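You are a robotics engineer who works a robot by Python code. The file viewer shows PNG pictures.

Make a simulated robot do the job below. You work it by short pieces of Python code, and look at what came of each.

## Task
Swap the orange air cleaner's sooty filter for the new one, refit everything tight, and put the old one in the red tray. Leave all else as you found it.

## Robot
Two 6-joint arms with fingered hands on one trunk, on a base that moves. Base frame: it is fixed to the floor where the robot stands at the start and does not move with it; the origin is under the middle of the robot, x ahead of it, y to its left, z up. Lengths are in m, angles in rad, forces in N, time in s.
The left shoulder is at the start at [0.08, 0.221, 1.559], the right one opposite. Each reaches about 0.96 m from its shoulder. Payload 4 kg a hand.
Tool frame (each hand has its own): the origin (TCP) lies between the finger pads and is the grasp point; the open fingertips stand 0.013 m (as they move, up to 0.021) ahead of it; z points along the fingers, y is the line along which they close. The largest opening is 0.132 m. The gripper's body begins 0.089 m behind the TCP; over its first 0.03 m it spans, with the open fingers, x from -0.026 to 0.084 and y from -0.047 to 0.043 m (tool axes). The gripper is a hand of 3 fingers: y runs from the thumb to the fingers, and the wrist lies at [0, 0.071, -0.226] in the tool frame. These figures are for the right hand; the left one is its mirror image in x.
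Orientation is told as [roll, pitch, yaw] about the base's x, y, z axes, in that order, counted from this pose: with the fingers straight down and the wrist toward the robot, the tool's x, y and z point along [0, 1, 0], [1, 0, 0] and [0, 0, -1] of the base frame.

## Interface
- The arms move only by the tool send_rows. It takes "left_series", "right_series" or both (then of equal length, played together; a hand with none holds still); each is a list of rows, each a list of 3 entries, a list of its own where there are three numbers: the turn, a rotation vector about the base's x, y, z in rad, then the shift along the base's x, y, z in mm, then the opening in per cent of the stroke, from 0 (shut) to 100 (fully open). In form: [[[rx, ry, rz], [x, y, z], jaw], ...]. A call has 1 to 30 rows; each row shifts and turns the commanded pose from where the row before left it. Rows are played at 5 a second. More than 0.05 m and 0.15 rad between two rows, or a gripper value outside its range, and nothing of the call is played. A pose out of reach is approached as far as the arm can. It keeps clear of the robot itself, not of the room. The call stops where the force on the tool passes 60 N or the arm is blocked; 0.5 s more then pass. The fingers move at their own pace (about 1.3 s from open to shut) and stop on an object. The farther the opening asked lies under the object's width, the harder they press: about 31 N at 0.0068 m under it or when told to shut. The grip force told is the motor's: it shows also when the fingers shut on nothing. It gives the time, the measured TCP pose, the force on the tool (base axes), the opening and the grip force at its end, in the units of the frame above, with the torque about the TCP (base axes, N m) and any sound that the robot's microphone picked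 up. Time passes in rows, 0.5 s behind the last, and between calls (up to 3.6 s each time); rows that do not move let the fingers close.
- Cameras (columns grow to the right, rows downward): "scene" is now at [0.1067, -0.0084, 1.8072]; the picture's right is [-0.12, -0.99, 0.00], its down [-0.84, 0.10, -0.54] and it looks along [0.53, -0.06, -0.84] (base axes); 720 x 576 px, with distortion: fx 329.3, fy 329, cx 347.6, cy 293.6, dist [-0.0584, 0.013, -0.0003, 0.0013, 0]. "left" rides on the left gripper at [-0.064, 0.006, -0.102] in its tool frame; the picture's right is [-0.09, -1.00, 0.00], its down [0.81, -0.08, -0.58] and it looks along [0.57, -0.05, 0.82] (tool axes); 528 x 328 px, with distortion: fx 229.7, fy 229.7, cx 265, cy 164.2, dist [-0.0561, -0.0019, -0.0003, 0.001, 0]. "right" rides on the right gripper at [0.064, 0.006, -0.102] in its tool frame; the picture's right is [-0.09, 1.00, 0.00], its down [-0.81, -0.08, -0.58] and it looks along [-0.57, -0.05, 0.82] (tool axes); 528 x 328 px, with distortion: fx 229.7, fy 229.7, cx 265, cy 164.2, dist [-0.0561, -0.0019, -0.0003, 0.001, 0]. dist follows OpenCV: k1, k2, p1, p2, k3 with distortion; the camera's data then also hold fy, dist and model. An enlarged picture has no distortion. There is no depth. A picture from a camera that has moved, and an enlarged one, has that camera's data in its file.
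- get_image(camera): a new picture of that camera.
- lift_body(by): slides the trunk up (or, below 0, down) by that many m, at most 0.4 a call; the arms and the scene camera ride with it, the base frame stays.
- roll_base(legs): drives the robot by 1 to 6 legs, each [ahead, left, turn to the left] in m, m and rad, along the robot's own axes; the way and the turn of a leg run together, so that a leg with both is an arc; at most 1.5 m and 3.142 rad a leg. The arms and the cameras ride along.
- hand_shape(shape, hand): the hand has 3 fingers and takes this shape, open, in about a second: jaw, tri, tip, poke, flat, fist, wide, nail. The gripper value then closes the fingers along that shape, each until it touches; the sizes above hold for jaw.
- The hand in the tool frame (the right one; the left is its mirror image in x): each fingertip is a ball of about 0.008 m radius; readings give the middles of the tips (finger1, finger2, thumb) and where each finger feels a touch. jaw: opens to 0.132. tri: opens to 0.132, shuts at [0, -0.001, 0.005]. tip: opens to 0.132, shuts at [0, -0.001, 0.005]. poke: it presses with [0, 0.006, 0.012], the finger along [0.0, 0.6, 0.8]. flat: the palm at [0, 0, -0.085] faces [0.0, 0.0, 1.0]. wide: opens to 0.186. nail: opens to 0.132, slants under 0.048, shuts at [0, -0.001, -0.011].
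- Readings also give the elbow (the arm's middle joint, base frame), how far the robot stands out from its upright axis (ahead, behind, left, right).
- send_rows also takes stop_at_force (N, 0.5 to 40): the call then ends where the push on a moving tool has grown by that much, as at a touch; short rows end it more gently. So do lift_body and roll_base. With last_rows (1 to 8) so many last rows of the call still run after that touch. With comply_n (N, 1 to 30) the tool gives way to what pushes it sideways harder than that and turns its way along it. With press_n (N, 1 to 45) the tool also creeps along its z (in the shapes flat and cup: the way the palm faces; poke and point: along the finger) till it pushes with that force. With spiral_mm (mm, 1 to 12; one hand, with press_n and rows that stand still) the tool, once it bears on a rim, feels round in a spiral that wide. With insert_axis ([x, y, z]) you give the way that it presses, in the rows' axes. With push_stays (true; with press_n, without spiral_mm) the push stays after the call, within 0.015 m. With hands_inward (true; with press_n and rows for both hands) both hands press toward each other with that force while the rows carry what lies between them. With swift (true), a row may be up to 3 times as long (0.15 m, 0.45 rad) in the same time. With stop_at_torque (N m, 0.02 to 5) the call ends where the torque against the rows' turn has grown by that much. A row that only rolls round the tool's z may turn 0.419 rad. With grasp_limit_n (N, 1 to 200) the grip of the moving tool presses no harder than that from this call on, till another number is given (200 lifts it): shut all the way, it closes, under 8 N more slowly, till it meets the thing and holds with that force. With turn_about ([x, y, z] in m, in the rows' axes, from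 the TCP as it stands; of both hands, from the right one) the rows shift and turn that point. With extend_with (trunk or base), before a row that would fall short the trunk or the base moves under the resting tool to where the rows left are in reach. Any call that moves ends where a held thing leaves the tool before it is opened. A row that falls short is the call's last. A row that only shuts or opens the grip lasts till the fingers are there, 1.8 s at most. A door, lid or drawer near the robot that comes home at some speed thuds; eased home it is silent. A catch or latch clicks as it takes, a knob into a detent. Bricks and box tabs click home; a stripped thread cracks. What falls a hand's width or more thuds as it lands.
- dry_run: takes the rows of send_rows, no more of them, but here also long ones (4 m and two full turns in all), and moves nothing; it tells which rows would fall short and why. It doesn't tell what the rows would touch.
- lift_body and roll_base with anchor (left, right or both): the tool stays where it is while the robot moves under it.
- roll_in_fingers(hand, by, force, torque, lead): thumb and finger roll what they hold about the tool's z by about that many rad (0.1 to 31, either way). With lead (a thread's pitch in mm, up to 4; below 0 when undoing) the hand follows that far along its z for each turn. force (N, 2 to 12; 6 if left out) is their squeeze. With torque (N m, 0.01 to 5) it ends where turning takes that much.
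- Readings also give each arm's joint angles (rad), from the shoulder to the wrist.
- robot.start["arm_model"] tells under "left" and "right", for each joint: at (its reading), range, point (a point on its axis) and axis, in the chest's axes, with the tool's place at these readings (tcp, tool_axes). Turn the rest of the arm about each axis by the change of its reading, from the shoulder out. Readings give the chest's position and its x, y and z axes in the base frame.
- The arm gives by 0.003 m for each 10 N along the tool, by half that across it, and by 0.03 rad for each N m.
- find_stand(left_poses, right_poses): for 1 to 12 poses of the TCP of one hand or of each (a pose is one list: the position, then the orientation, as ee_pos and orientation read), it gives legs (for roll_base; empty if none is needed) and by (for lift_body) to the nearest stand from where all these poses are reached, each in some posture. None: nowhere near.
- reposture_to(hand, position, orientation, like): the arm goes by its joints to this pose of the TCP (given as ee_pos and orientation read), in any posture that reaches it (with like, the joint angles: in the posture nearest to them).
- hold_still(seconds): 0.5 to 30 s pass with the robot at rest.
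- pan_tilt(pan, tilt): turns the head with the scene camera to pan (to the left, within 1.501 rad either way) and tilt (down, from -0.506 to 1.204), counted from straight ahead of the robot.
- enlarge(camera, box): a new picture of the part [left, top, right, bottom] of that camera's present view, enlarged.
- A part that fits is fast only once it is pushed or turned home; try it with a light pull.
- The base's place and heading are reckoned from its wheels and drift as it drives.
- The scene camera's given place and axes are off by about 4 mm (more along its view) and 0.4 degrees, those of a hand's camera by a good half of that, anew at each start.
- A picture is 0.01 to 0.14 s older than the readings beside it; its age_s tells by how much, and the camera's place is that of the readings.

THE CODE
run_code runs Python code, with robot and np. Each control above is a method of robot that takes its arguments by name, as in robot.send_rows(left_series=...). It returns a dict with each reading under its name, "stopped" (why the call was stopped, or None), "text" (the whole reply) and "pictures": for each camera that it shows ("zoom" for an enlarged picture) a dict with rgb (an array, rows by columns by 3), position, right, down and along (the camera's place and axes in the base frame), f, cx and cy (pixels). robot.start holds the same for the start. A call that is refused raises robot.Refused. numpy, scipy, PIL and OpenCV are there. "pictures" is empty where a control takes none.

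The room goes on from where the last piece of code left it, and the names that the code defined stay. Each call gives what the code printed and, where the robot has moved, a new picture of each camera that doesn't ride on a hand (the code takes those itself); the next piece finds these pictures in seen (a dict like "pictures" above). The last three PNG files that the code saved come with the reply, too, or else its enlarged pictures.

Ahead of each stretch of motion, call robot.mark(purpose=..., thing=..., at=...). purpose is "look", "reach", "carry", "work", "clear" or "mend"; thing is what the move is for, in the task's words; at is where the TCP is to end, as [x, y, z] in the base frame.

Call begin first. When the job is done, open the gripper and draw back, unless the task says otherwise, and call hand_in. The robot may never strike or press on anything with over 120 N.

Request:
begin()

```text
The code runs in /workdir/runs/start0.
time_s: 0.0
left_ee_pos: [0.6504, 0.2068, 1.0001]
left_orientation: [-0.001, 0.0, -0.001]
left_wrist_force: [-1.1, 0.0, -0.5]
left_moment: [0.0, -0.01, 0.0]
left_finger_gap: 0.132
left_grip_force: 0.0
left_shape: jaw
left_fingertips: [[-0.0125, 0.0742, 0.0043], [0.0126, 0.0737, 0.0053], [-0.0001, -0.0749, 0.0038]]
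left_joint angles: [-0.023, 0.894, 0.0, 0.417, 0.016, -2.005, 0.024]
left_elbow: [0.3985, 0.2159, 1.3526]
right_ee_pos: [0.5999, -0.221, 0.943]
right_orientation: [0.0, 0.001, 0.0]
right_wrist_force: [-0.5, -0.7, -0.2]
right_moment: [0.01, 0.0, -0.03]
right_finger_gap: 0.1321
right_grip_force: 0.0
right_shape: jaw
right_fingertips: [[0.012, 0.0733, 0.0046], [-0.0118, 0.0739, 0.005], [-0.0013, -0.0754, 0.0044]]
right_joint angles: [0.0, 0.677, 0.0, 0.651, 0.0, -2.023, 0.0]
right_elbow: [0.3445, -0.2209, 1.2888]
trunk travel left (down, up): [-0.811, 0.029]
robot x, y, heading: [-0.0026, 0.0019, -0.005]
stands out: [0.777, 0.29, 0.294, 0.293]
chest position: [0.0054, -0.0005, 1.5575]
chest axes: [[1.0, 0.0, -0.0038], [0.0, 1.0, 0.0], [0.0038, 0.0, 1.0]]
head pan, tilt: [-0.119, 1.0]
at 0 s; pictures: scene
```

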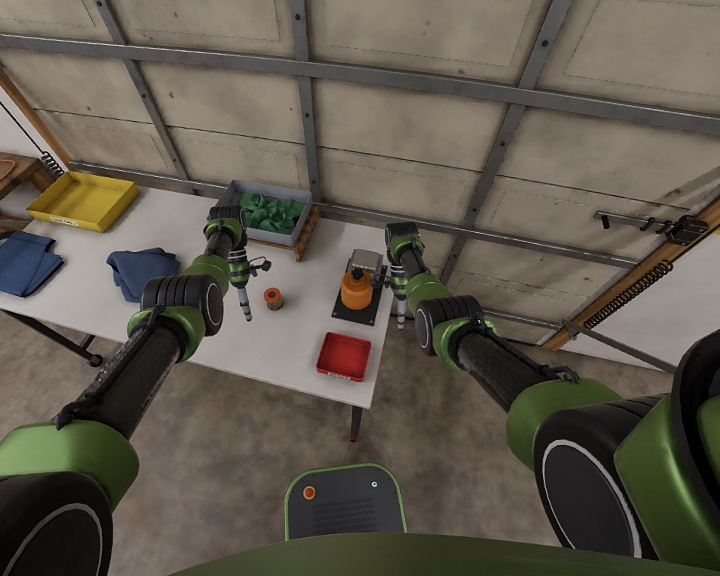

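```python
import numpy as np, cv2
from PIL import Image
print(robot.start.keys())
print(robot.start['text'] if 'text' in robot.start else '')
p=robot.start['pictures']['scene']
print({k:(v if k!='rgb' else v.shape) for k,v in p.items()})
z=robot.enlarge(camera='scene',box=[310,230,410,330]); z1=z['pictures']['zoom']
print({k:(v if k!='rgb' else v.shape) for k,v in z1.items()})
z2=robot.enlarge(camera='scene',box=[240,260,320,340])['pictures']['zoom']
z3=robot.enlarge(camera='scene',box=[230,220,430,420])['pictures']['zoom']
```

```text
dict_keys(['stopped', 'text', 'time_s', 'left_ee_pos', 'left_orientation', 'left_wrist_force', 'left_moment', 'left_finger_gap', 'left_grip_force', 'left_shape', 'left_fingertips', 'left_joint angles', 'left_elbow', 'right_ee_pos', 'right_orientation', 'right_wrist_force', 'right_moment', 'right_finger_gap', 'right_grip_force', 'right_shape', 'right_fingertips', 'right_joint angles', 'right_elbow', 'trunk travel left (down, up)', 'robot x, y, heading', 'stands out', 'chest position', 'chest axes', 'head pan, tilt', 'pictures', 'arm_model'])
time_s: 0.0
left_ee_pos: [0.6504, 0.2068, 1.0001]
left_orientation: [-0.001, 0.0, -0.001]
left_wrist_force: [-1.1, 0.0, -0.5]
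left_moment: [0.0, -0.01, 0.0]
left_finger_gap: 0.132
left_grip_force: 0.0
left_shape: jaw
left_fingertips: [[-0.0125, 0.0742, 0.0043], [0.0126, 0.0737, 0.0053], [-0.0001, -0.0749, 0.0038]]
left_joint angles: [-0.023, 0.894, 0.0, 0.417, 0.016, -2.005, 0.024]
left_elbow: [0.3985, 0.2159, 1.3526]
right_ee_pos: [0.5999, -0.221, 0.943]
right_orientation: [0.0, 0.001, 0.0]
right_wrist_force: [-0.5, -0.7, -0.2]
right_moment: [0.01, 0.0, -0.03]
right_finger_gap: 0.1321
right_grip_force: 0.0
right_shape: jaw
right_fingertips: [[0.012, 0.0733, 0.0046], [-0.0118, 0.0739, 0.005], [-0.0013, -0.0754, 0.0044]]
right_joint angles: [0.0, 0.677, 0.0, 0.651, 0.0, -2.023, 0.0]
right_elbow: [0.3445, -0.2209, 1.2888]
trunk travel left (down, up): [-0.811, 0.029]
robot x, y, heading: [-0.0026, 0.0019, -0.005]
stands out: [0.777, 0.29, 0.294, 0.293]
chest position: [0.0054, -0.0005, 1.5575]
chest axes: [[1.0, 0.0, -0.0038], [0.0, 1.0, 0.0], [0.0038, 0.0, 1.0]]
head pan, tilt: [-0.119, 1.0]
{'position': array([ 0.1067, -0.0084,  1.8072]), 'right': array([-1.185e-01, -9.930e-01,  4.000e-04]), 'down': array([-0.8374,  0.0997, -0.5374]), 'along': array([ 0.5336, -0.064 , -0.8433]), 'f': 329.3, 'cx': 347.6, 'cy': 293.6, 'fy': 329.0, 'dist': array([-0.0584,  0.013 , -0.0003,  0.0013,  0.    ]), 'model': 'radial', 'age_s': 0.034, 'rgb': (576, 720, 3)}
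{'position': array([ 0.1067, -0.0084,  1.8072]), 'right': array([-1.185e-01, -9.930e-01,  4.000e-04]), 'down': array([-0.8374,  0.0997, -0.5374]), 'along': array([ 0.5336, -0.064 , -0.8433]), 'f': 1896.4, 'cx': 288.2, 'cy': 368.0, 'age_s': 0.034, 'rgb': (579, 720, 3)}
at 0 s; pictures: 002_zoom.png, 003_zoom.png, 004_zoom.png
```

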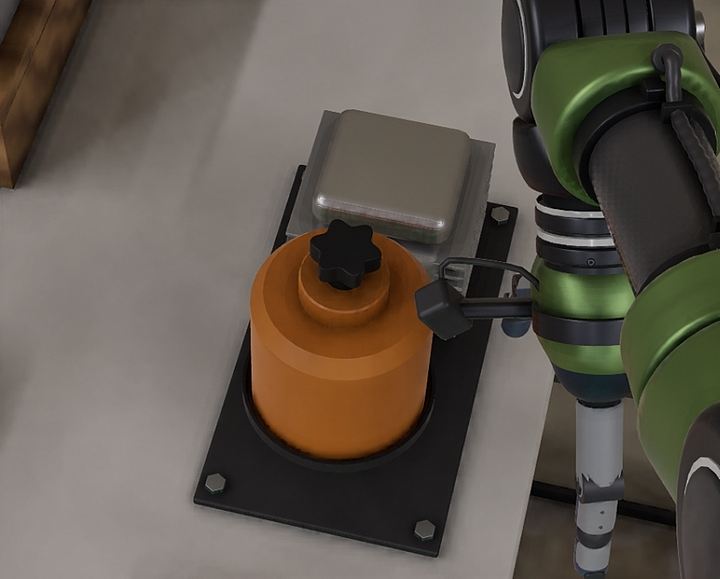

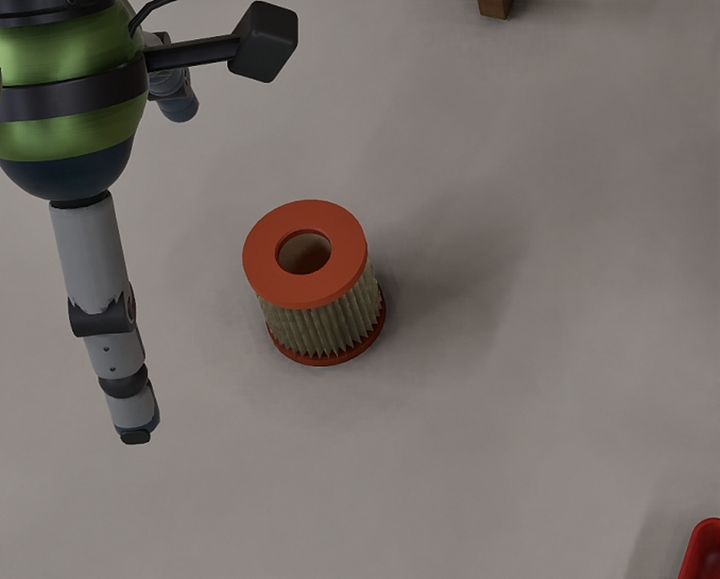

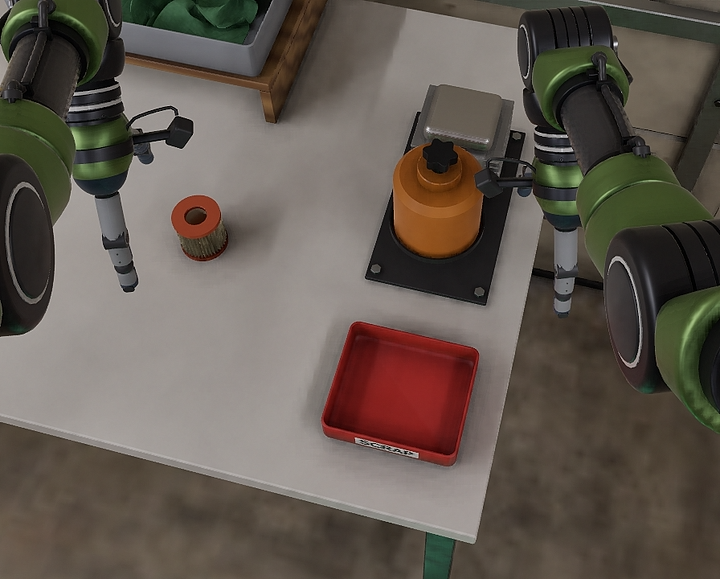

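```python
L0=robot.get_image(camera='left')['pictures']['left']
R0=robot.get_image(camera='right')['pictures']['right']
S0=robot.get_image(camera='scene')['pictures']['scene']
for n,p in (('L0',L0),('R0',R0)):
    print({k:(v if k!='rgb' else v.shape) for k,v in p.items()})
    Image.fromarray(p['rgb']).resize((1056,656),Image.LANCZOS).save(n+'.png')
print(robot.start['arm_model'])
```

```text
{'position': array([0.657 , 0.1409, 1.1015]), 'right': array([-0.9956, -0.0932,  0.0018]), 'down': array([-0.0753,  0.8147,  0.575 ]), 'along': array([-0.0551,  0.5724, -0.8181]), 'f': 229.7, 'cx': 265.0, 'cy': 164.2, 'fy': 229.7, 'dist': array([-0.0561, -0.0019, -0.0003,  0.001 ,  0.    ]), 'model': 'radial', 'age_s': 0.022, 'rgb': (328, 528, 3)}
{'position': array([ 0.6056, -0.1573,  1.0441]), 'right': array([ 0.9957, -0.0926, -0.0021]), 'down': array([-0.0745, -0.8137,  0.5764]), 'along': array([-0.0551, -0.5737, -0.8172]), 'f': 229.7, 'cx': 265.0, 'cy': 164.2, 'fy': 229.7, 'dist': array([-0.0561, -0.0019, -0.0003,  0.001 ,  0.    ]), 'model': 'radial', 'age_s': 0.022, 'rgb': (328, 528, 3)}
{'left': {'at': [-0.02269, 0.89343, 0.0, 0.41696, 0.01606, -2.00626, 0.02426], 'range': [[-1.8675, 1.8675], [-1.15192, 2.16421], [0.0, 0.0], [0.03491, 2.56563], [-2.86234, 2.86234], [-2.00713, 2.00713], [-3.00197, 3.00197]], 'point': [[0.0737, 0.2209, 0.104], [0.0741, 0.2209, 0.0004], [0.162, 0.2189, -0.0698], [0.3908, 0.2137, -0.2038], [0.487, 0.2115, -0.2683], [0.7119, 0.2064, -0.3273], [0.6672, 0.2064, -0.3812]], 'axis': [[-0.0038, 0.0, 1.0], [-0.0227, -0.9997, 0.0], [0.0, 0.0, 0.0], [-0.0227, -0.9997, 0.0], [-0.967, 0.022, 0.2538], [-0.0186, -0.9997, 0.0155], [0.6382, 0.0001, 0.7698]], 'slides': [False, False, False, False, False, False, False], 'tcp': [0.6425, 0.2064, -0.5534], 'tool_axes':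 [[0.0, 1.0, -0.0001], [1.0, 0.0, 0.0059], [0.0059, -0.0001, -1.0]]}, 'right': {'at': [0.0, 0.67649, 0.0, 0.65031, 0.0, -2.02231, 0.0], 'range': [[-1.8675, 1.8675], [-1.15192, 2.16421], [0.0, 0.0], [0.03491, 2.56563], [-2.86234, 2.86234], [-2.00713, 2.00713], [-3.00197, 3.00197]], 'point': [[0.0737, -0.2208, 0.104], [0.0741, -0.2208, 0.0004], [0.1448, -0.2208, -0.087], [0.3394, -0.2208, -0.2672], [0.4367, -0.2208, -0.3301], [0.6626, -0.2208, -0.3855], [0.6179, -0.2208, -0.4394]], 'axis': [[0.0038, 0.0, -1.0], [0.0, -1.0, 0.0], [0.0, 0.0, 0.0], [0.0, -1.0, 0.0], [0.9713, 0.0, -0.238], [0.0, -1.0, 0.0001], [-0.6379, -0.0001, -0.7701]], 'slides': [False, False, False, False, False, False, False], 'tcp': [0.5933, -0.2208, -0.6115], 'tool_axes': [[0.0, 1.0, -0.0001], [1.0, 0.0, 0.0064], [0.0064, -0.0001, -1.0]]}}
at 0 s; pictures: L0.png, R0.png
```

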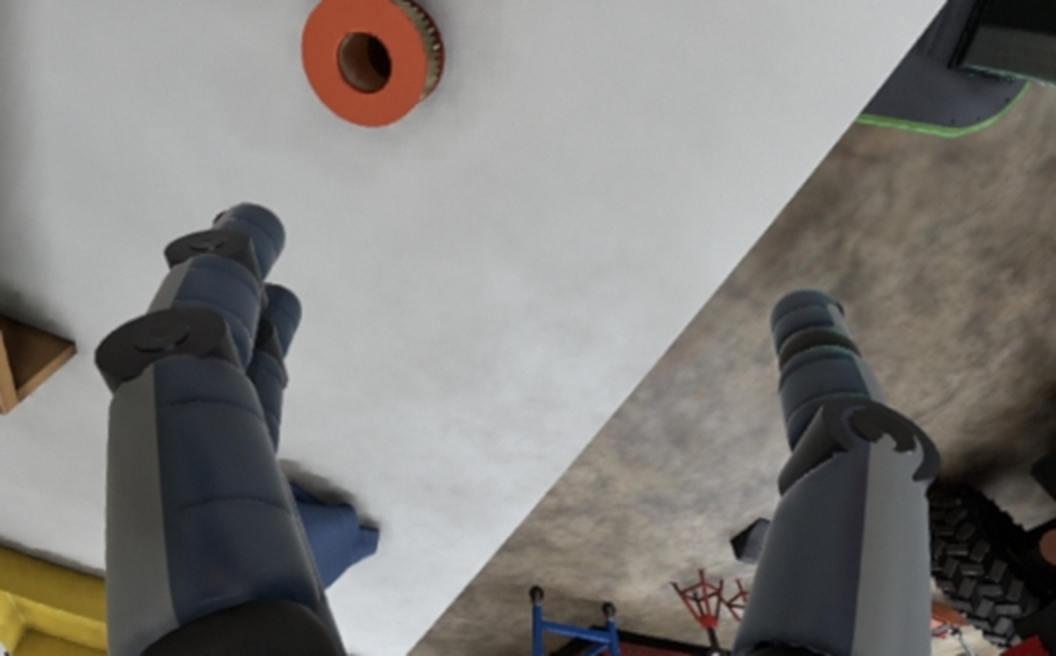

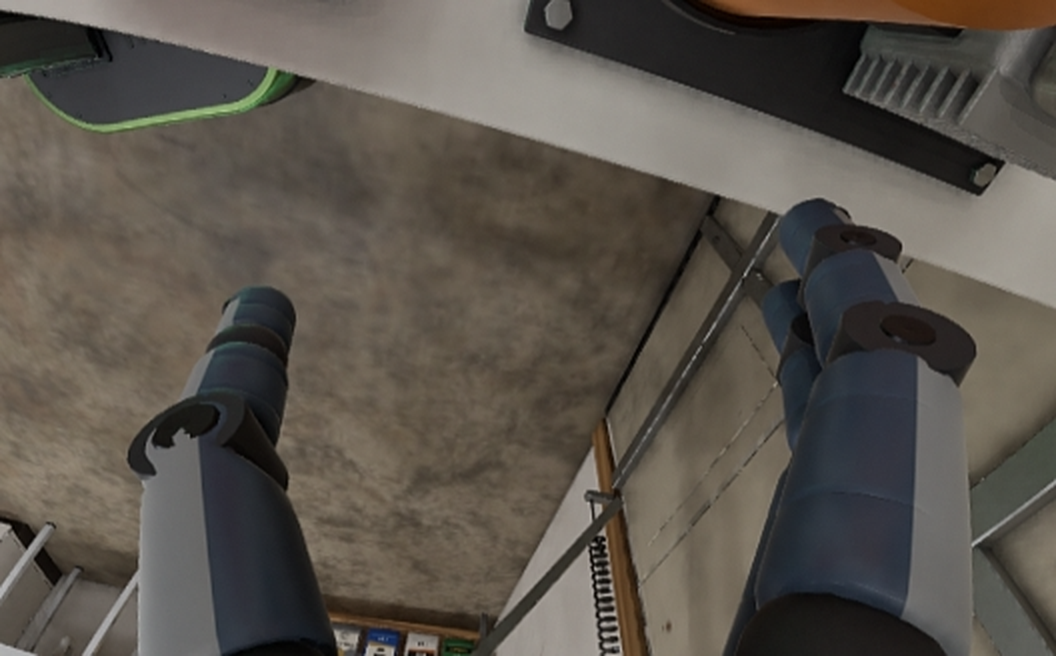

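```python
def ray(p,u,v):
    f=p['f']; fy=p.get('fy',f)
    if 'dist' in p and p['dist'] is not None:
        K=np.array([[f,0,p['cx']],[0,fy,p['cy']],[0,0,1.]])
        x,y=cv2.undistortPoints(np.array([[[u,v]]],float),K,np.array(p['dist'],float))[0,0]
    else:
        x,y=(u-p['cx'])/f,(v-p['cy'])/fy
    d=np.array(p['along'])+x*np.array(p['right'])+y*np.array(p['down'])
    return np.array(p['position'],float),d/np.linalg.norm(d)
def tri(*obs):
    A=np.zeros((3,3));b=np.zeros(3);rs=[ray(*o) for o in obs]
    for o,d in rs:
        M=np.eye(3)-np.outer(d,d);A+=M;b+=M@o
    X=np.linalg.solve(A,b)
    return X,[float(np.linalg.norm(np.cross(X-o,d))) for o,d in rs]
def onz(p,u,v,z):
    o,d=ray(p,u,v); return o+d*(z-o[2])/d[2]
def proj(p,X):
    X=np.atleast_2d(X)-np.array(p['position'])
    c=np.stack([X@np.array(p['right']),X@np.array(p['down']),X@np.array(p['along'])],1)
    x=c[:,0]/c[:,2];y=c[:,1]/c[:,2]
    if 'dist' in p and p['dist'] is not None:
        k1,k2,p1,p2,k3=p['dist'];r2=x*x+y*y;g=1+k1*r2+k2*r2*r2+k3*r2**3
        x,y=x*g+2*p1*x*y+p2*(r2+2*x*x),y*g+p1*(r2+2*y*y)+2*p2*x*y
    return np.stack([p['cx']+p['f']*x,p['cy']+p.get('fy',p['f'])*y],1)
np.set_printoptions(precision=4,suppress=True)
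print('filter top',tri((z2,303,251),(L0,181.7,30.7)))
print('bolt near',tri((z1,424,529),(R0,278.7,6.2)))
print('bolt far',tri((z1,501,214),(R0,491.7,87.2)))
print('plate corner near',tri((z1,439,553),(R0,262.3,15)))
print('plate corner far',tri((z1,518,207),(R0,489.5,96.5)))
a=robot.enlarge(camera='scene',box=[335,260,385,310])['pictures']['zoom']
b=robot.enlarge(camera='left',box=[140,0,240,80])['pictures']['zoom']
c=robot.enlarge(camera='scene',box=[330,280,385,330])['pictures']['zoom']
```

```text
filter top (array([0.7286, 0.1704, 0.8673]), [0.005555137780906816, 0.005555137780906837])
bolt near (array([ 0.618 , -0.1546,  0.8041]), [0.0034879453173026127, 0.003487945317302527])
bolt far (array([ 0.8307, -0.2372,  0.8209]), [0.0028685075077089935, 0.002868507507708807])
plate corner near (array([ 0.6027, -0.1607,  0.802 ]), [0.002847965322990221, 0.00284796532299021])
plate corner far (array([ 0.8407, -0.2508,  0.8131]), [0.002655177932604528, 0.0026551779326045018])
at 0 s; pictures: 008_zoom.png, 009_zoom.png, 010_zoom.png
```

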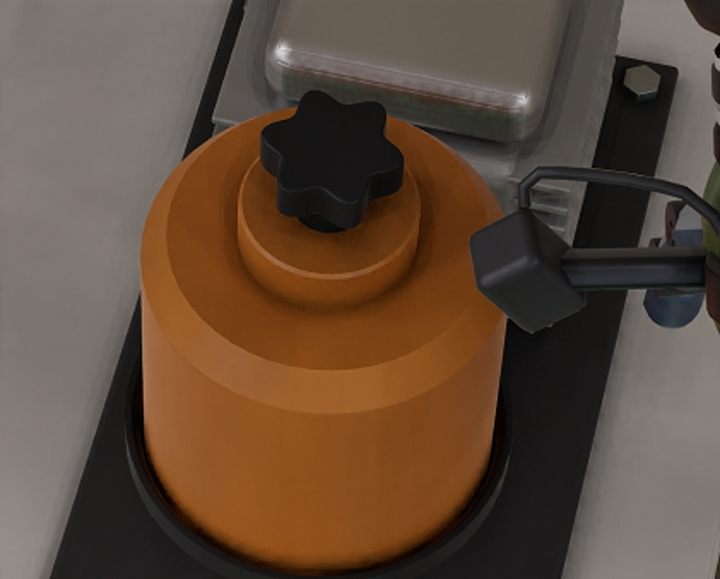

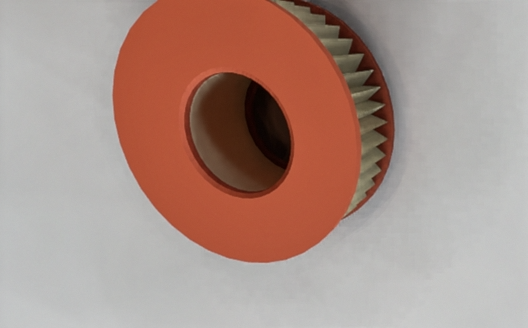

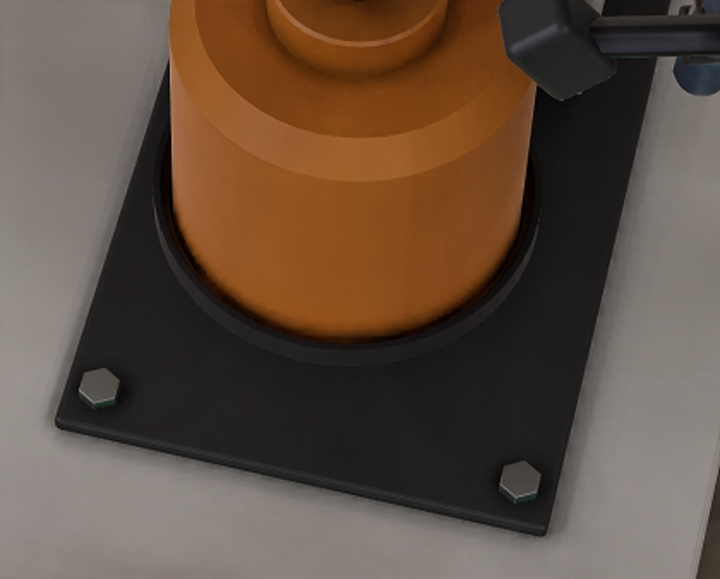

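```python
from scipy.optimize import least_squares
def circ_res(p,pts,c,r):
    P=np.array([onz(p,u,v,c[2]) for u,v in pts])
    return np.hypot(P[:,0]-c[0],P[:,1]-c[1])-r
def fitc(p,pts,z):
    P=np.array([onz(p,u,v,z) for u,v in pts])
    s=least_squares(lambda x:np.hypot(P[:,0]-x[0],P[:,1]-x[1])-x[2],[P[:,0].mean(),P[:,1].mean(),0.03])
    return s.x,np.abs(s.fun).max()
lip=[(153,200),(160,245),(200,297),(270,337),(350,350),(430,336),(500,288),(535,230),(541,200)]
for z in (0.80,0.81,0.82): print('lip',z,fitc(c,lip,z))
cov_out=[(141,265),(150,310),(200,372),(260,402),(325,413),(400,399),(460,365),(497,318),(160,187),(200,146),(470,168)]
cov_in=[(166,240),(180,295),(230,345),(320,370),(400,355),(460,315),(190,165)]
boss=[(238,200),(250,240),(290,270),(330,277),(380,264),(412,232),(420,198),(250,163)]
knob=[(314,90),(375,101),(404,160),(350,203),(287,192),(260,137)]
for n,pts in (('out',cov_out),('in',cov_in),('boss',boss),('knob',knob)):
    for z in (0.90,0.92,0.94,0.96,0.98): print(n,z,fitc(a,pts,z))
ft=[(243,258),(256,222),(305,199),(350,213),(368,247),(350,286),(300,305),(260,294)]
fb=[(270,337),(290,358),(325,365),(365,349),(385,315)]
for z in (0.86,0.87,0.88): print('ft',z,fitc(z2,ft,z))
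for z in (0.79,0.8,0.81): print('fb',z,fitc(z2,fb,z))
ftl=[(113,90),(122,45),(152,7),(130,165),(180,230),(260,263),(320,243),(355,190),(360,140),(340,75),(300,22)]
for z in (0.86,0.87,0.88): print('ftl',z,fitc(b,ftl,z))
fbl=[(315,7),(355,35),(385,80),(394,130),(383,175),(350,215)]
for z in (0.79,0.8,0.81): print('fbl',z,fitc(b,fbl,z))
for n,uv in (('tray',(353,322)),('tray',(480,349)),('tray',(456,459)),('tray',(321,425))): print(n,onz(z3,*uv,0.835))
print('table corner',onz(z3,476,537,0.797),onz(z3,0,414,0.797),onz(z3,540,210,0.797))
print('crate leg',onz(z3,273,122,0.797))
for uv in ((194,502),(439,555),(518,207),(300,165)): print('plate',onz(z1,*uv,0.803))
```

```text
lip 0.8 (array([ 0.7318, -0.1147,  0.0613]), np.float64(0.0009458717186337159))
lip 0.81 (array([ 0.7256, -0.1137,  0.0607]), np.float64(0.0009364806171741208))
lip 0.82 (array([ 0.7194, -0.1126,  0.0601]), np.float64(0.0009270895157123468))
out 0.9 (array([ 0.7223, -0.1135,  0.0535]), np.float64(0.0003779471740525814))
out 0.92 (array([ 0.7087, -0.1112,  0.0523]), np.float64(0.0003696150052409086))
out 0.94 (array([ 0.6951, -0.1089,  0.0511]), np.float64(0.00036128283650004034))
out 0.96 (array([ 0.6816, -0.1066,  0.05  ]), np.float64(0.00035295066770953815))
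out 0.98 (array([ 0.668 , -0.1043,  0.0488]), np.float64(0.0003446184988961723))
in 0.9 (array([ 0.7295, -0.1149,  0.0468]), np.float64(0.0005002896497642018))
in 0.92 (array([ 0.7157, -0.1125,  0.0458]), np.float64(0.0004892603367601181))
in 0.94 (array([ 0.702 , -0.1102,  0.0447]), np.float64(0.0004782310236760845))
in 0.96 (array([ 0.6883, -0.1078,  0.0437]), np.float64(0.00046720171060058574))
in 0.98 (array([ 0.6746, -0.1055,  0.0427]), np.float64(0.0004561723975339757))
boss 0.9 (array([ 0.7413, -0.1173,  0.0267]), np.float64(0.0002353396666013481))
boss 0.92 (array([ 0.7273, -0.1149,  0.0261]), np.float64(0.00023015140240154053))
boss 0.94 (array([ 0.7133, -0.1125,  0.0255]), np.float64(0.00022496313817623598))
boss 0.96 (array([ 0.6993, -0.1101,  0.0249]), np.float64(0.00021977487397941559))
boss 0.98 (array([ 0.6854, -0.1077,  0.0243]), np.float64(0.00021458660975932561))
knob 0.9 (array([ 0.761 , -0.1211,  0.0213]), np.float64(0.00034456457792567813))
knob 0.92 (array([ 0.7466, -0.1186,  0.0209]), np.float64(0.0003369683558477367))
knob 0.94 (array([ 0.7321, -0.1161,  0.0204]), np.float64(0.000329372133766815))
knob 0.96 (array([ 0.7177, -0.1136,  0.0199]), np.float64(0.0003217759116763766))
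knob 0.98 (array([ 0.7033, -0.1111,  0.0195]), np.float64(0.0003141796895865523))
ft 0.86 (array([0.7316, 0.1763, 0.0298]), np.float64(0.0008379508158734249))
ft 0.87 (array([0.725 , 0.1744, 0.0295]), np.float64(0.0008291042071669336))
ft 0.88 (array([0.7184, 0.1724, 0.0291]), np.float64(0.0008202575984590753))
fb 0.79 (array([0.7392, 0.1792, 0.0296]), np.float64(9.586704090806114e-05))
fb 0.8 (array([0.733 , 0.1774, 0.0293]), np.float64(9.492458079178936e-05))
fb 0.81 (array([0.7268, 0.1755, 0.029 ]), np.float64(9.39821206793999e-05))
ftl 0.86 (array([0.7319, 0.1661, 0.0291]), np.float64(0.0003290155746718468))
ftl 0.87 (array([0.7288, 0.165 , 0.0279]), np.float64(0.0003153917425305422))
ftl 0.88 (array([0.7257, 0.164 , 0.0267]), np.float64(0.00030176791037917275))
fbl 0.79 (array([0.7348, 0.1673, 0.0296]), np.float64(0.0004911404360896446))
fbl 0.8 (array([0.7323, 0.1664, 0.0286]), np.float64(0.0004753734879032606))
fbl 0.81 (array([0.7298, 0.1656, 0.0277]), np.float64(0.0004596065397692965))
tray [0.5816 0.0023 0.835 ]
tray [ 0.5313 -0.1367  0.835 ]
tray [ 0.4101 -0.0919  0.835 ]
tray [0.464  0.0468 0.835 ]
table corner [ 0.3374 -0.104   0.797 ] [0.5334 0.4062 0.797 ] [ 0.7295 -0.2483  0.797 ]
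crate leg [0.9125 0.0853 0.797 ]
plate [ 0.654  -0.0171  0.803 ]
plate [ 0.6015 -0.1576  0.803 ]
plate [ 0.8499 -0.2511  0.803 ]
plate [ 0.9022 -0.1117  0.803 ]
at 0 s; pictures: none, as the robot has not moved
```

```python
from scipy.spatial.transform import Rotation as Rot
AM=robot.start['arm_model']
R0m=np.array([[0,1,0],[1,0,0],[0,0,-1.]]).T
def Rof(o): return Rot.from_euler('xyz',o).as_matrix()@R0m
def oof(R): return Rot.from_matrix(R@R0m.T).as_euler('xyz')
last=robot.start
def fk(h,q,st=None,full=False):
    st=st or last
    m=AM[h];R=np.eye(3);t=np.zeros(3);pts=[]
    for i in range(7):
        ax=np.array(m['axis'][i]);pt=np.array(m['point'][i])
        pts.append(R@pt+t)
        if np.linalg.norm(ax)<0.5: continue
        Ri=Rot.from_rotvec(ax/np.linalg.norm(ax)*(q[i]-m['at'][i])).as_matrix()
        t=t+R@(pt-Ri@pt);R=R@Ri
    C=np.array(st['chest axes']).T;cp=np.array(st['chest position'])
    P=C@(R@np.array(m['tcp'])+t)+cp;Rt=C@R@np.array(m['tool_axes']).T
    if full: return P,Rt,[C@x+cp for x in pts]
    return P,Rt
def ik(h,P,R,q0,st=None):
    idx=[0,1,3,4,5,6]
    def f(x):
        q=np.zeros(7);q[idx]=x
        p,r=fk(h,q,st)
        return np.r_[p-P,0.3*Rot.from_matrix(r@R.T).as_rotvec()]
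    s=least_squares(f,np.array(q0)[idx])
    q=np.zeros(7);q[idx]=s.x
    rg=np.array(AM[h]['range'])
    marg=np.min(np.minimum(q-rg[:,0],rg[:,1]-q)[idx])
    return q,np.linalg.norm(s.fun),marg
for h in ('right','left'):
    print(h,fk(h,last[h+'_joint angles'])[0],last[h+'_ee_pos'])
    for zz in (0.945,1.05):
      for sg in (1,-1):
        q=np.array(last[h+'_joint angles'])
        for yaw in np.arange(0,3.3,0.4):
            q,e,mg=ik(h,np.array([0.724,-0.121,zz]),Rof([0,0,sg*yaw]),q)
            print(h,zz,round(sg*yaw,1),q.round(2),round(e,4),round(mg,2))
```

```text
right [ 0.5968 -0.2213  0.9442] [0.5999, -0.221, 0.943]
right 0.945 0.0 [-0.14  0.97  0.    0.21  0.09 -1.71  0.13] 0.0785 0.18
right 0.945 0.4 [-0.18  0.96  0.    0.21 -0.14 -1.71 -0.2 ] 0.0777 0.18
right 0.945 0.8 [-0.21  0.96  0.    0.21 -0.37 -1.63 -0.52] 0.0702 0.18
right 0.945 1.2 [-0.24  0.95  0.    0.21 -0.55 -1.5  -0.82] 0.057 0.18
right 0.945 1.6 [-0.26  0.93  0.    0.21 -0.69 -1.31 -1.1 ] 0.0396 0.18
right 0.945 2.0 [-0.26  0.92  0.    0.21 -0.78 -1.1  -1.38] 0.0202 0.18
right 0.945 2.4 [-0.24  0.9   0.    0.21 -0.79 -0.85 -1.7 ] 0.0017 0.18
right 0.945 2.8 [-0.21  1.08  0.   -0.19 -0.93 -0.44 -1.82] 0.0 -0.23
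right 0.945 3.2 [-0.17  1.12  0.   -0.29 -0.46 -0.16 -2.6 ] 0.0 -0.32
right 0.945 -0.0 [-0.14  0.97  0.    0.21  0.09 -1.71  0.13] 0.0785 0.18
right 0.945 -0.4 [-0.1   0.96  0.    0.21  0.32 -1.65  0.45] 0.0725 0.18
right 0.945 -0.8 [-0.07  0.95  0.    0.21  0.51 -1.53  0.75] 0.0604 0.18
right 0.945 -1.2 [-0.06  0.94  0.    0.21  0.67 -1.36  1.04] 0.0438 0.18
right 0.945 -1.6 [-0.05  0.92  0.    0.21  0.77 -1.15  1.31] 0.0247 0.18
right 0.945 -2.0 [-0.06  0.91  0.    0.21  0.8  -0.91  1.62] 0.0057 0.18
right 0.945 -2.4 [-0.09  1.06  0.   -0.15  0.92 -0.51  1.76] 0.0 -0.18
right 0.945 -2.8 [-0.13  1.12  0.   -0.28  0.73 -0.2   2.26] 0.0 -0.31
right 0.945 -3.2 [-0.18  1.11  0.   -0.27 -0.77 -0.22  4.09] 0.0 -1.08
right 1.05 0.0 [-0.14  1.09  0.    0.21  0.1  -1.91  0.14] 0.0428 0.1
right 1.05 0.4 [-0.18  1.09  0.    0.21 -0.15 -1.9  -0.23] 0.042 0.11
right 1.05 0.8 [-0.21  1.09  0.    0.21 -0.38 -1.82 -0.58] 0.034 0.18
right 1.05 1.2 [-0.24  1.08  0.    0.21 -0.56 -1.68 -0.91] 0.0197 0.18
right 1.05 1.6 [-0.26  1.07  0.    0.21 -0.68 -1.49 -1.21] 0.001 0.18
right 1.05 2.0 [-0.26  0.8   0.    0.74 -0.69 -1.44 -1.68] 0.0 0.57
right 1.05 2.4 [-0.24  0.69  0.    0.95 -0.6  -1.26 -2.08] 0.0 0.75
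right 1.05 2.8 [-0.21  0.61  0.    1.08 -0.39 -1.1  -2.52] 0.0 0.49
right 1.05 3.2 [-0.17  0.58  0.    1.13 -0.08 -1.02 -3.02] 0.0 -0.01
right 1.05 -0.0 [-0.14  1.09  0.    0.21  0.1  -1.91  0.14] 0.0428 0.1
right 1.05 -0.4 [-0.1   1.09  0.    0.21  0.33 -1.84  0.5 ] 0.0364 0.16
right 1.05 -0.8 [-0.07  1.08  0.    0.21  0.52 -1.71  0.83] 0.0234 0.18
right 1.05 -1.2 [-0.05  1.07  0.    0.21  0.66 -1.54  1.14] 0.0055 0.18
right 1.05 -1.6 [-0.05  1.27  0.   -0.25  0.79 -1.12  1.25] 0.0 -0.28
right 1.05 -2.0 [-0.06  1.37  0.   -0.49  0.95 -0.77  1.39] 0.0 -0.52
right 1.05 -2.4 [-0.09  1.43  0.   -0.63  1.12 -0.45  1.54] 0.0 -0.67
right 1.05 -2.8 [-0.13  1.45  0.   -0.7   1.12 -0.15  1.86] 0.0 -0.73
right 1.05 -3.2 [-0.18  1.45  0.   -0.7   2.    0.17  1.32] 0.0 -0.73
left [0.6464 0.2057 1.0019] [0.6504, 0.2068, 1.0001]
left 0.945 0.0 [-0.45  0.99  0.    0.21  0.28 -1.6   0.39] 0.1289 0.18
left 0.945 0.4 [-0.42  0.99  0.    0.21  0.49 -1.48  0.7 ] 0.1178 0.18
left 0.945 0.8 [-0.4   0.97  0.    0.21  0.65 -1.32  0.98] 0.102 0.18
left 0.945 1.2 [-0.4   0.96  0.    0.21  0.76 -1.11  1.26] 0.0835 0.18
left 0.945 1.6 [-0.41  0.94  0.    0.21  0.81 -0.88  1.56] 0.065 0.18
left 0.945 2.0 [-0.43  0.93  0.    0.21  0.74 -0.64  1.93] 0.0495 0.18
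left 0.945 2.4 [-0.46  0.93  0.    0.21  0.42 -0.43  2.54] 0.04 0.18
left 0.945 2.8 [-0.5   0.93  0.    0.21 -0.26 -0.4   3.5 ] 0.0388 -0.5
left 0.945 3.2 [-0.54  0.93  0.    0.21 -0.69 -0.58  4.22] 0.0462 -1.22
left 0.945 -0.0 [-0.45  0.99  0.    0.21  0.28 -1.6   0.39] 0.1289 0.18
left 0.945 -0.4 [-0.48  1.    0.    0.21  0.05 -1.65  0.07] 0.1338 0.18
left 0.945 -0.8 [-0.51  1.    0.    0.21 -0.19 -1.63 -0.26] 0.1318 0.18
left 0.945 -1.2 [-0.54  0.99  0.    0.21 -0.4  -1.54 -0.57] 0.1233 0.18
left 0.945 -1.6 [-0.56  0.98  0.    0.21 -0.59 -1.39 -0.86] 0.1093 0.18
left 0.945 -2.0 [-0.57  0.96  0.    0.21 -0.72 -1.21 -1.14] 0.0917 0.18
left 0.945 -2.4 [-0.57  0.95  0.    0.21 -0.8  -0.98 -1.42] 0.0729 0.18
left 0.945 -2.8 [-0.56  0.94  0.    0.21 -0.79 -0.74 -1.75] 0.0557 0.18
left 0.945 -3.2 [-0.53  0.93  0.    0.21 -0.61 -0.51 -2.23] 0.0432 0.18
left 1.05 0.0 [-0.45  1.12  0.    0.21  0.29 -1.77  0.44] 0.0949 0.18
left 1.05 0.4 [-0.42  1.11  0.    0.21  0.49 -1.65  0.77] 0.0829 0.18
left 1.05 0.8 [-0.4   1.1   0.    0.21  0.64 -1.48  1.08] 0.0658 0.18
left 1.05 1.2 [-0.39  1.09  0.    0.21  0.72 -1.27  1.38] 0.0458 0.18
left 1.05 1.6 [-0.4   1.08  0.    0.21  0.73 -1.04  1.7 ] 0.0256 0.18
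left 1.05 2.0 [-0.42  1.07  0.    0.21  0.62 -0.81  2.09] 0.0085 0.18
left 1.05 2.4 [-0.46  0.99  0.    0.37  0.28 -0.7   2.71] 0.0 0.29
left 1.05 2.8 [-0.5   0.97  0.    0.42 -0.16 -0.7   3.39] 0.0 -0.39
left 1.05 3.2 [-0.54  1.07  0.    0.21 -0.56 -0.75  4.05] 0.0049 -1.05
left 1.05 -0.0 [-0.45  1.12  0.    0.21  0.29 -1.77  0.44] 0.0949 0.18
left 1.05 -0.4 [-0.48  1.12  0.    0.21  0.05 -1.83  0.08] 0.1002 0.18
left 1.05 -0.8 [-0.51  1.12  0.    0.21 -0.19 -1.81 -0.28] 0.0981 0.18
left 1.05 -1.2 [-0.54  1.11  0.    0.21 -0.41 -1.71 -0.63] 0.0889 0.18
left 1.05 -1.6 [-0.57  1.1   0.    0.21 -0.58 -1.56 -0.95] 0.0738 0.18
left 1.05 -2.0 [-0.58  1.09  0.    0.21 -0.7  -1.36 -1.25] 0.0547 0.18
left 1.05 -2.4 [-0.58  1.08  0.    0.21 -0.74 -1.14 -1.55] 0.0342 0.18
left 1.05 -2.8 [-0.56  1.07  0.    0.21 -0.69 -0.9  -1.91] 0.0153 0.18
left 1.05 -3.2 [-0.53  1.07  0.    0.21 -0.48 -0.69 -2.39] 0.0016 0.18
at 0 s; pictures: none, as the robot has not moved
```

```python
def stand(dx,dy,dh,dz,st=None):
    st=st or last
    Rz=Rot.from_euler('z',dh).as_matrix()
    return {'chest axes':(Rz@np.array(st['chest axes']).T).T,'chest position':Rz@np.array(st['chest position'])+[dx,dy,dz]}
idx=[0,1,3,4,5,6]
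def ikb(h,P,R,q0=None,st=None):
    rg=np.array(AM[h]['range']).copy();rg[3,0]=0.25;rg[5,1]=-0.05
    if q0 is None: q0=[0,0.7,0,0.8,0,-1.6,0]
    def f(x):
        q=np.zeros(7);q[idx]=x
        p,r=fk(h,q,st)
        return np.r_[p-P,0.3*Rot.from_matrix(r@R.T).as_rotvec()]
    x0=np.clip(np.array(q0)[idx],rg[idx,0]+1e-3,rg[idx,1]-1e-3)
    s=least_squares(f,x0,bounds=(rg[idx,0],rg[idx,1]),xtol=1e-5,ftol=1e-5)
    q=np.zeros(7);q[idx]=s.x
    return q,np.linalg.norm(s.fun),np.min(np.minimum(q-rg[:,0],rg[:,1]-q)[idx])
def yawscan(h,P,st,yaws=np.arange(-2.8,2.81,0.4)):
    out=''
    for y in yaws:
        q,e,m=ikb(h,np.array(P),Rof([0,0,y]),[0,0.7,0,0.9,0,-1.5,-y*(1 if h=='right' else -1)*(1 if h=='right' else -1)],st)
        out+=' .' if e>1e-3 else ' %d'%min(9,int(m*20))
    return out
print('leg foot',onz(S0,354,440,0),'base front',onz(S0,345,463,0.25),onz(S0,345,463,0.35))
import time;t=time.time()
for dx,dy,dz in ((0,0,-0.15),(0,0,-0.25),(0.1,0,0),(0.1,0,-0.1),(0.15,0,0)):
    st=stand(dx,dy,0,dz);print(dx,dy,dz)
    for h,P in (('right',[0.724,-0.121,0.84]),('right',[0.724,-0.121,0.945]),('right',[0.724,-0.121,1.08]),('right',[0.497,-0.045,0.86]),('left',[0.733,0.167,0.84]),('left',[0.724,-0.121,0.85]),('left',[0.724,-0.121,1.04])):
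        print('  ',h.ljust(5),P,yawscan(h,P,st))
print(time.time()-t)
```

```text
leg foot [ 0.3636 -0.0723  0.    ] base front [ 0.2405 -0.0133  0.25  ] [ 0.2319 -0.013   0.35  ]
0 0 -0.15
   right [0.724, -0.121, 0.84]  2 9 7 . . . . . . . . . . 8 9
   right [0.724, -0.121, 0.945]  1 9 9 8 5 . . . . . . 6 9 9 8
   right [0.724, -0.121, 1.08]  0 8 6 3 . . . . . . . 0 4 7 6
   right [0.497, -0.045, 0.86]  . 5 9 8 3 . . . . . . . 3 8 9
   left  [0.733, 0.167, 0.84]  . . . . . . . . . . . . . . .
   left  [0.724, -0.121, 0.85]  . . . . . . . . . . . . . . .
   left  [0.724, -0.121, 1.04]  . . . . . . . . . . . . . . 0
0 0 -0.25
   right [0.724, -0.121, 0.84]  1 9 9 8 5 . . . . . . 6 9 9 8
   right [0.724, -0.121, 0.945]  0 8 7 4 0 . . . . . . 1 5 8 6
   right [0.724, -0.121, 1.08]  0 5 3 0 . . . . . . . . 1 4 5
   right [0.497, -0.045, 0.86]  . 4 8 4 . . . . . . . . . 4 8
   left  [0.733, 0.167, 0.84]  . . . . . . . . . . 0 . . . .
   left  [0.724, -0.121, 0.85]  . . . . . . . . . . . . . . 1
   left  [0.724, -0.121, 1.04]  . . . . . . . . . . . . . . 0
0.1 0 0
   right [0.724, -0.121, 0.84]  4 9 5 . . . . . . . . . . 5 9
   right [0.724, -0.121, 0.945]  1 9 9 9 7 5 . . . . 5 7 9 9 9
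   right [0.724, -0.121, 1.08]  0 9 9 5 0 . . . . . . 1 5 9 8
   right [0.497, -0.045, 0.86]  . 5 9 9 9 6 2 0 . . 1 4 8 9 9
   left  [0.733, 0.167, 0.84]  . . . . . . . . . . . . . . .
   left  [0.724, -0.121, 0.85]  . . . . . . . . . . . . . . .
   left  [0.724, -0.121, 1.04]  . . . . . . . . . . 9 . . . 2
0.1 0 -0.1
   right [0.724, -0.121, 0.84]  2 9 9 9 7 5 . . . . 5 8 9 9 9
   right [0.724, -0.121, 0.945]  1 9 9 6 2 . . . . . . 2 7 9 9
   right [0.724, -0.121, 1.08]  0 7 5 1 . . . . . . . . 1 5 6
   right [0.497, -0.045, 0.86]  . 4 9 9 6 1 . . . . . . 3 8 9
   left  [0.733, 0.167, 0.84]  . . . . 6 . . . . 2 7 . . . .
   left  [0.724, -0.121, 0.85]  . . . . . . . . . . . . . . 4
   left  [0.724, -0.121, 1.04]  . . . . . . . . 0 2 5 . . . 1
0.15 0 0
   right [0.724, -0.121, 0.84]  2 9 9 9 3 . . . . . . 3 9 9 9
   right [0.724, -0.121, 0.945]  1 9 9 9 5 2 . . . . 2 5 9 9 9
   right [0.724, -0.121, 1.08]  0 8 8 4 . . . . . . . . 4 8 8
   right [0.497, -0.045, 0.86]  . 3 9 9 9 6 2 0 . . 0 2 6 9 9
   left  [0.733, 0.167, 0.84]  . . . . . . . . . . . . . . .
   left  [0.724, -0.121, 0.85]  . . . . . . . . . . . . . . 2
   left  [0.724, -0.121, 1.04]  . . . . . . . 0 2 4 8 . . . 3
28.420652151107788
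at 0 s; pictures: none, as the robot has not moved
```

```python
def qguess(h,y): return [0,0.8,0,0.8,(0.6*np.sign(-y) if h=='right' else 0.6*np.sign(y))*(abs(y)>0.3),-1.4,(-y if h=='right' else y)*0.9]
def yawscan(h,P,st,yaws=np.arange(-2.8,2.81,0.4)):
    out=''
    for y in yaws:
        q,e,m=ikb(h,np.array(P),Rof([0,0,y]),qguess(h,y),st)
        out+=' .' if e>1e-3 else ' %d'%min(9,int(m*20))
    return out
for dx,dy,dh,dz in ((0,0,0,-0.18),(0,0,0,-0.26),(0.06,0,0,-0.12),(0.06,0,0,-0.18),(0.05,0,-0.2,-0.15)):
    st=stand(dx,dy,dh,dz);print(dx,dy,dh,dz)
    for h,P in (('right',[0.724,-0.121,0.84]),('right',[0.724,-0.121,0.945]),('right',[0.724,-0.121,1.08]),('right',[0.497,-0.045,0.86]),('right',[0.733,0.167,0.84]),('left',[0.733,0.167,0.84]),('left',[0.724,-0.121,0.85]),('left',[0.724,-0.121,1.04])):
        print('  ',h.ljust(5),yawscan(h,P,st),P)
```

```text
0 0 0 -0.18
   right  2 9 9 4 . . . . . . . . 6 9 9 [0.724, -0.121, 0.84]
   right  1 9 9 7 3 . . . . . 0 4 7 9 8 [0.724, -0.121, 0.945]
   right  0 7 5 2 . . . . . . . . 3 6 6 [0.724, -0.121, 1.08]
   right  . 5 9 7 2 . . . . . . . 2 7 9 [0.497, -0.045, 0.86]
   right  . . . . . . . . . . . . . . . [0.733, 0.167, 0.84]
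   left   8 9 6 . . . . . . . . . 9 9 4 [0.733, 0.167, 0.84]
   left   . . . . . . . . . . . . . . . [0.724, -0.121, 0.85]
   left   9 3 . . . . . . . . . 7 9 2 . [0.724, -0.121, 1.04]
0 0 0 -0.26
   right  1 9 9 8 5 . . . . . . 5 8 9 8 [0.724, -0.121, 0.84]
   right  0 8 7 4 0 . . . . . . 1 4 8 6 [0.724, -0.121, 0.945]
   right  0 5 3 0 . . . . . . . . 1 4 5 [0.724, -0.121, 1.08]
   right  . 3 7 3 . . . . . . . . . 3 7 [0.497, -0.045, 0.86]
   right  . . . . . . . . . . . . . . . [0.733, 0.167, 0.84]
   left   7 9 9 6 . . . . . . 3 7 9 9 3 [0.733, 0.167, 0.84]
   left   2 . . . . . . . . . . . 6 4 . [0.724, -0.121, 0.85]
   left   9 6 . . . . . . . . . 8 9 2 . [0.724, -0.121, 1.04]
0.06 0 0 -0.12
   right  2 9 9 9 4 . . . . . . 5 9 9 9 [0.724, -0.121, 0.84]
   right  1 9 9 7 3 . . . . . 0 3 7 9 8 [0.724, -0.121, 0.945]
   right  0 7 5 1 . . . . . . . . 2 6 6 [0.724, -0.121, 1.08]
   right  . 4 9 9 4 0 . . . . . . 3 8 9 [0.497, -0.045, 0.86]
   right  . . . . . . . . . . . . . . . [0.733, 0.167, 0.84]
   left   9 9 9 6 . . . . . . . 9 9 9 4 [0.733, 0.167, 0.84]
   left   . . . . . . . . . . . . 2 4 . [0.724, -0.121, 0.85]
   left   9 8 5 . . . . . . 2 6 9 9 1 . [0.724, -0.121, 1.04]
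0.06 0 0 -0.18
   right  1 9 9 9 5 2 . . . . 3 5 9 9 9 [0.724, -0.121, 0.84]
   right  0 8 8 4 0 . . . . . . 1 5 9 7 [0.724, -0.121, 0.945]
   right  0 5 3 0 . . . . . . . . 0 3 5 [0.724, -0.121, 1.08]
   right  . 3 9 7 2 . . . . . . . 0 5 9 [0.497, -0.045, 0.86]
   right  . 2 0 . . . . . . . . . . . . [0.733, 0.167, 0.84]
   left   8 9 9 6 3 0 . . . 2 4 8 9 9 3 [0.733, 0.167, 0.84]
   left   8 . . . . . . . . . . 6 9 3 . [0.724, -0.121, 0.85]
   left   9 5 2 . . . . . . 1 4 8 9 1 . [0.724, -0.121, 1.04]
0.05 0 -0.2 -0.15
   right  2 9 8 . . . . . . . . . 0 9 9 [0.724, -0.121, 0.84]
   right  1 9 9 8 5 . . . . . . 5 8 9 9 [0.724, -0.121, 0.945]
   right  0 7 6 3 . . . . . . . 0 3 7 6 [0.724, -0.121, 1.08]
   right  . 4 9 8 4 . . . . . . . 3 8 9 [0.497, -0.045, 0.86]
   right  . . . . . . . . . . . . . . . [0.733, 0.167, 0.84]
   left   7 9 9 6 3 1 0 1 0 1 4 8 9 9 4 [0.733, 0.167, 0.84]
   left   9 7 . . . . . . . . 4 9 9 3 . [0.724, -0.121, 0.85]
   left   8 5 1 . . . . . . 0 3 7 9 1 . [0.724, -0.121, 1.04]
at 0 s; pictures: none, as the robot has not moved
```

```python
e1=robot.enlarge(camera='scene',box=[260,370,440,550])['pictures']['zoom']
e2=robot.enlarge(camera='scene',box=[100,170,420,420])['pictures']['zoom']
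```

```text
at 0 s; pictures: 011_zoom.png, 012_zoom.png
```

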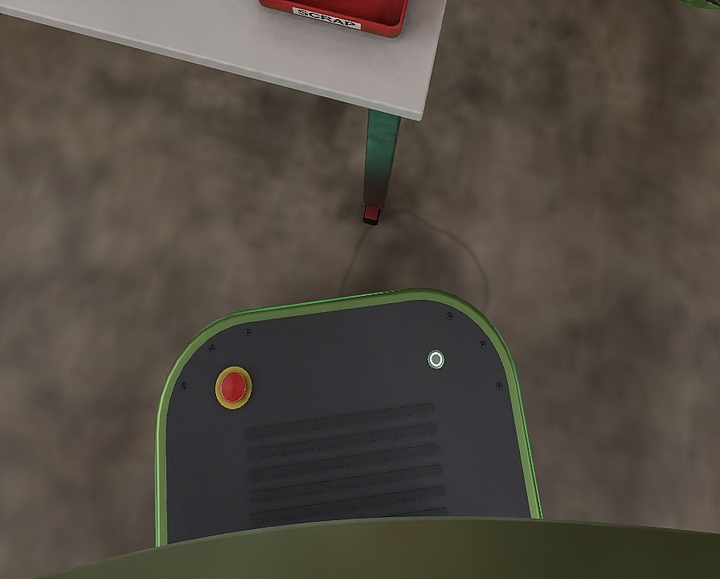

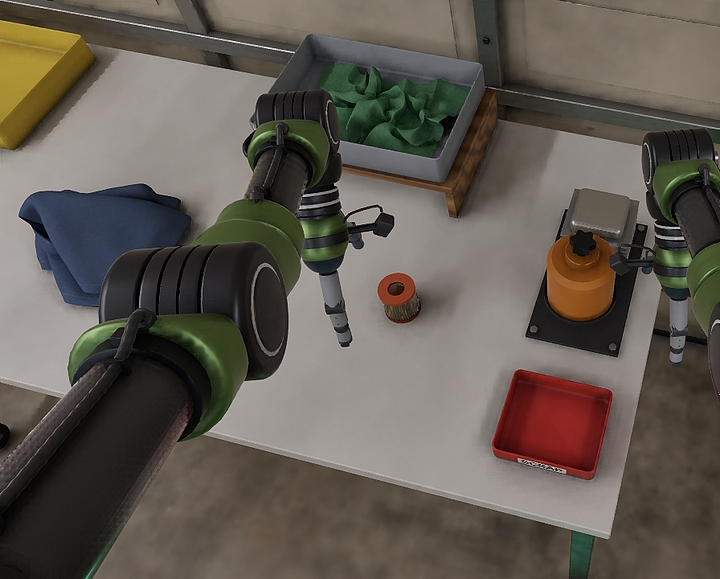

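```python
need=[('right',[0.724,-0.121,0.87],-2.1),('right',[0.724,-0.121,0.945],-1.7),('right',[0.724,-0.121,0.945],-2.6),('right',[0.724,-0.121,1.04],-2.1),('right',[0.64,0.03,0.82],-2.2),('right',[0.68,-0.30,1.02],-2.1),
('left',[0.733,0.167,0.84],1.7),('left',[0.724,-0.121,0.85],1.7),('left',[0.724,-0.121,1.07],1.7),('left',[0.497,-0.045,0.85],1.7),('left',[0.497,-0.045,0.98],1.7),('left',[0.59,0.17,0.9],1.7),('left',[0.59,0.17,1.05],1.7)]
def ev(dx,dy,dh,dz):
    st=stand(dx,dy,dh,dz);o=[]
    for h,P,y in need:
        q,e,m=ikb(h,np.array(P),Rof([0,0,y]),qguess(h,y-dh),st); o.append(m if e<1e-3 else -e*10)
    return np.array(o)
for s in ((0.05,0,-0.2,-0.15),(0.04,0,-0.2,-0.12),(0.03,0,-0.25,-0.16),(0.04,0,-0.3,-0.12),(0.05,-0.05,-0.15,-0.12),(0.05,-0.08,-0.1,-0.12),(0.05,-0.05,-0.2,-0.1),(0.05,-0.1,0,-0.12),(0.04,-0.1,-0.1,-0.12),(0,0,-0.3,-0.2)):
    print(s,ev(*s).round(2))
```

```text
(0.05, 0, -0.2, -0.15) [ 0.62  0.46  0.29  0.45  0.57  0.27  0.46  0.6   0.35  0.63  0.3   0.18
 -0.34]
(0.04, 0, -0.2, -0.12) [ 0.38  0.49  0.33  0.53  0.59  0.34  0.55  0.35  0.42  0.69  0.37  0.25
 -0.16]
(0.03, 0, -0.25, -0.16) [ 0.37  0.42  0.31  0.5   0.61  0.31  0.44  0.59  0.34  0.59  0.26  0.16
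 -0.39]
(0.04, 0, -0.3, -0.12) [-0.04  0.16  0.35  0.59  0.38  0.39  0.5   0.57  0.37  0.69  0.36  0.22
 -0.25]
(0.05, -0.05, -0.15, -0.12) [ 0.54  0.56  0.22  0.53  0.54  0.34  0.51  0.52  0.35  0.63  0.31  0.19
 -0.31]
(0.05, -0.08, -0.1, -0.12) [ 0.59  0.57  0.17  0.54  0.47  0.34  0.52  0.51  0.33  0.59  0.28  0.16
 -0.36]
(0.05, -0.05, -0.2, -0.1) [ 0.28  0.45  0.25  0.6   0.36  0.4   0.54  0.51  0.37  0.68  0.36  0.21
 -0.25]
(0.05, -0.1, 0, -0.12) [ 0.72  0.55  0.12  0.52  0.4   0.32  0.3   0.32  0.35  0.56  0.26  0.17
 -0.34]
(0.04, -0.1, -0.1, -0.12) [ 0.46  0.58  0.14  0.59  0.4   0.37  0.41  0.47  0.32  0.55  0.24  0.15
 -0.4 ]
(0, 0, -0.3, -0.2) [-0.06 -0.07  0.33  0.56  0.48  0.34  0.38  0.62  0.3   0.47  0.15  0.08
 -0.56]
at 0 s; pictures: none, as the robot has not moved
```

```python
def show(r,hs=('left','right')):
    global last
    last={**last,**{k:v for k,v in r.items() if k!='pictures'}}
    print('t',r.get('time_s'),'stopped:',r.get('stopped'))
    for h in hs:
        print(' ',h,'pos',r[h+'_ee_pos'],'o',r[h+'_orientation'],'F',r[h+'_wrist_force'],'M',r[h+'_moment'],'gap',r[h+'_finger_gap'],'grip',r[h+'_grip_force'],'q',r[h+'_joint angles'])
    known=('time_s','left_','right_','trunk travel','robot x','stands out','chest','head pan')
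    for l in r['text'].split('\n'):
        if not l.startswith(known) or 'touch' in l: print('  >',l)
robot.mark(purpose='reach',thing="air cleaner's knob",at=[0.724,-0.121,0.95])
r=robot.roll_base(legs=[[0.045,0,-0.2]]);show(r);print(r['text'])
```

```text
t 2.0 stopped: None
  left pos [0.7194, 0.0688, 1.0006] o [-0.001, 0.002, -0.2] F [-0.6, 0.3, 0.5] M [-0.04, -0.04, 0.04] gap 0.132 grip 0.2 q [-0.023, 0.902, 0.0, 0.398, 0.016, -1.997, 0.024]
  right pos [0.5851, -0.3397, 0.9429] o [0.0, 0.002, -0.202] F [0.3, 0.4, 0.6] M [-0.02, 0.03, 0.01] gap 0.1321 grip 0.0 q [0.0, 0.675, 0.0, 0.653, 0.0, -2.025, 0.0]
time_s: 2.0
left_ee_pos: [0.7194, 0.0688, 1.0006]
left_orientation: [-0.001, 0.002, -0.2]
left_wrist_force: [-0.6, 0.3, 0.5]
left_moment: [-0.04, -0.04, 0.04]
left_finger_gap: 0.132
left_grip_force: 0.2
left_shape: jaw
left_fingertips: [[-0.0125, 0.0742, 0.0043], [0.0126, 0.0737, 0.0053], [-0.0001, -0.0749, 0.0038]]
left_joint angles: [-0.023, 0.902, 0.0, 0.398, 0.016, -1.997, 0.024]
left_elbow: [0.4768, 0.1257, 1.3532]
right_ee_pos: [0.5851, -0.3397, 0.9429]
right_orientation: [0.0, 0.002, -0.202]
right_wrist_force: [0.3, 0.4, 0.6]
right_moment: [-0.02, 0.03, 0.01]
right_finger_gap: 0.1321
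right_grip_force: 0.0
right_shape: jaw
right_fingertips: [[0.012, 0.0733, 0.0046], [-0.0118, 0.0739, 0.005], [-0.0013, -0.0754, 0.0044]]
right_joint angles: [0.0, 0.675, 0.0, 0.653, 0.0, -2.025, 0.0]
right_elbow: [0.3354, -0.288, 1.2893]
trunk travel left (down, up): [-0.811, 0.029]
robot x, y, heading: [0.0424, -0.0019, -0.199]
stands out: [0.776, 0.29, 0.295, 0.292]
chest position: [0.0467, -0.0048, 1.5592]
chest axes: [[0.98, -0.1991, -0.0028], [0.1991, 0.98, -0.0003], [0.0028, -0.0003, 1.0]]
head pan, tilt: [-0.119, 1.0]
at 2 s; pictures: scene
```

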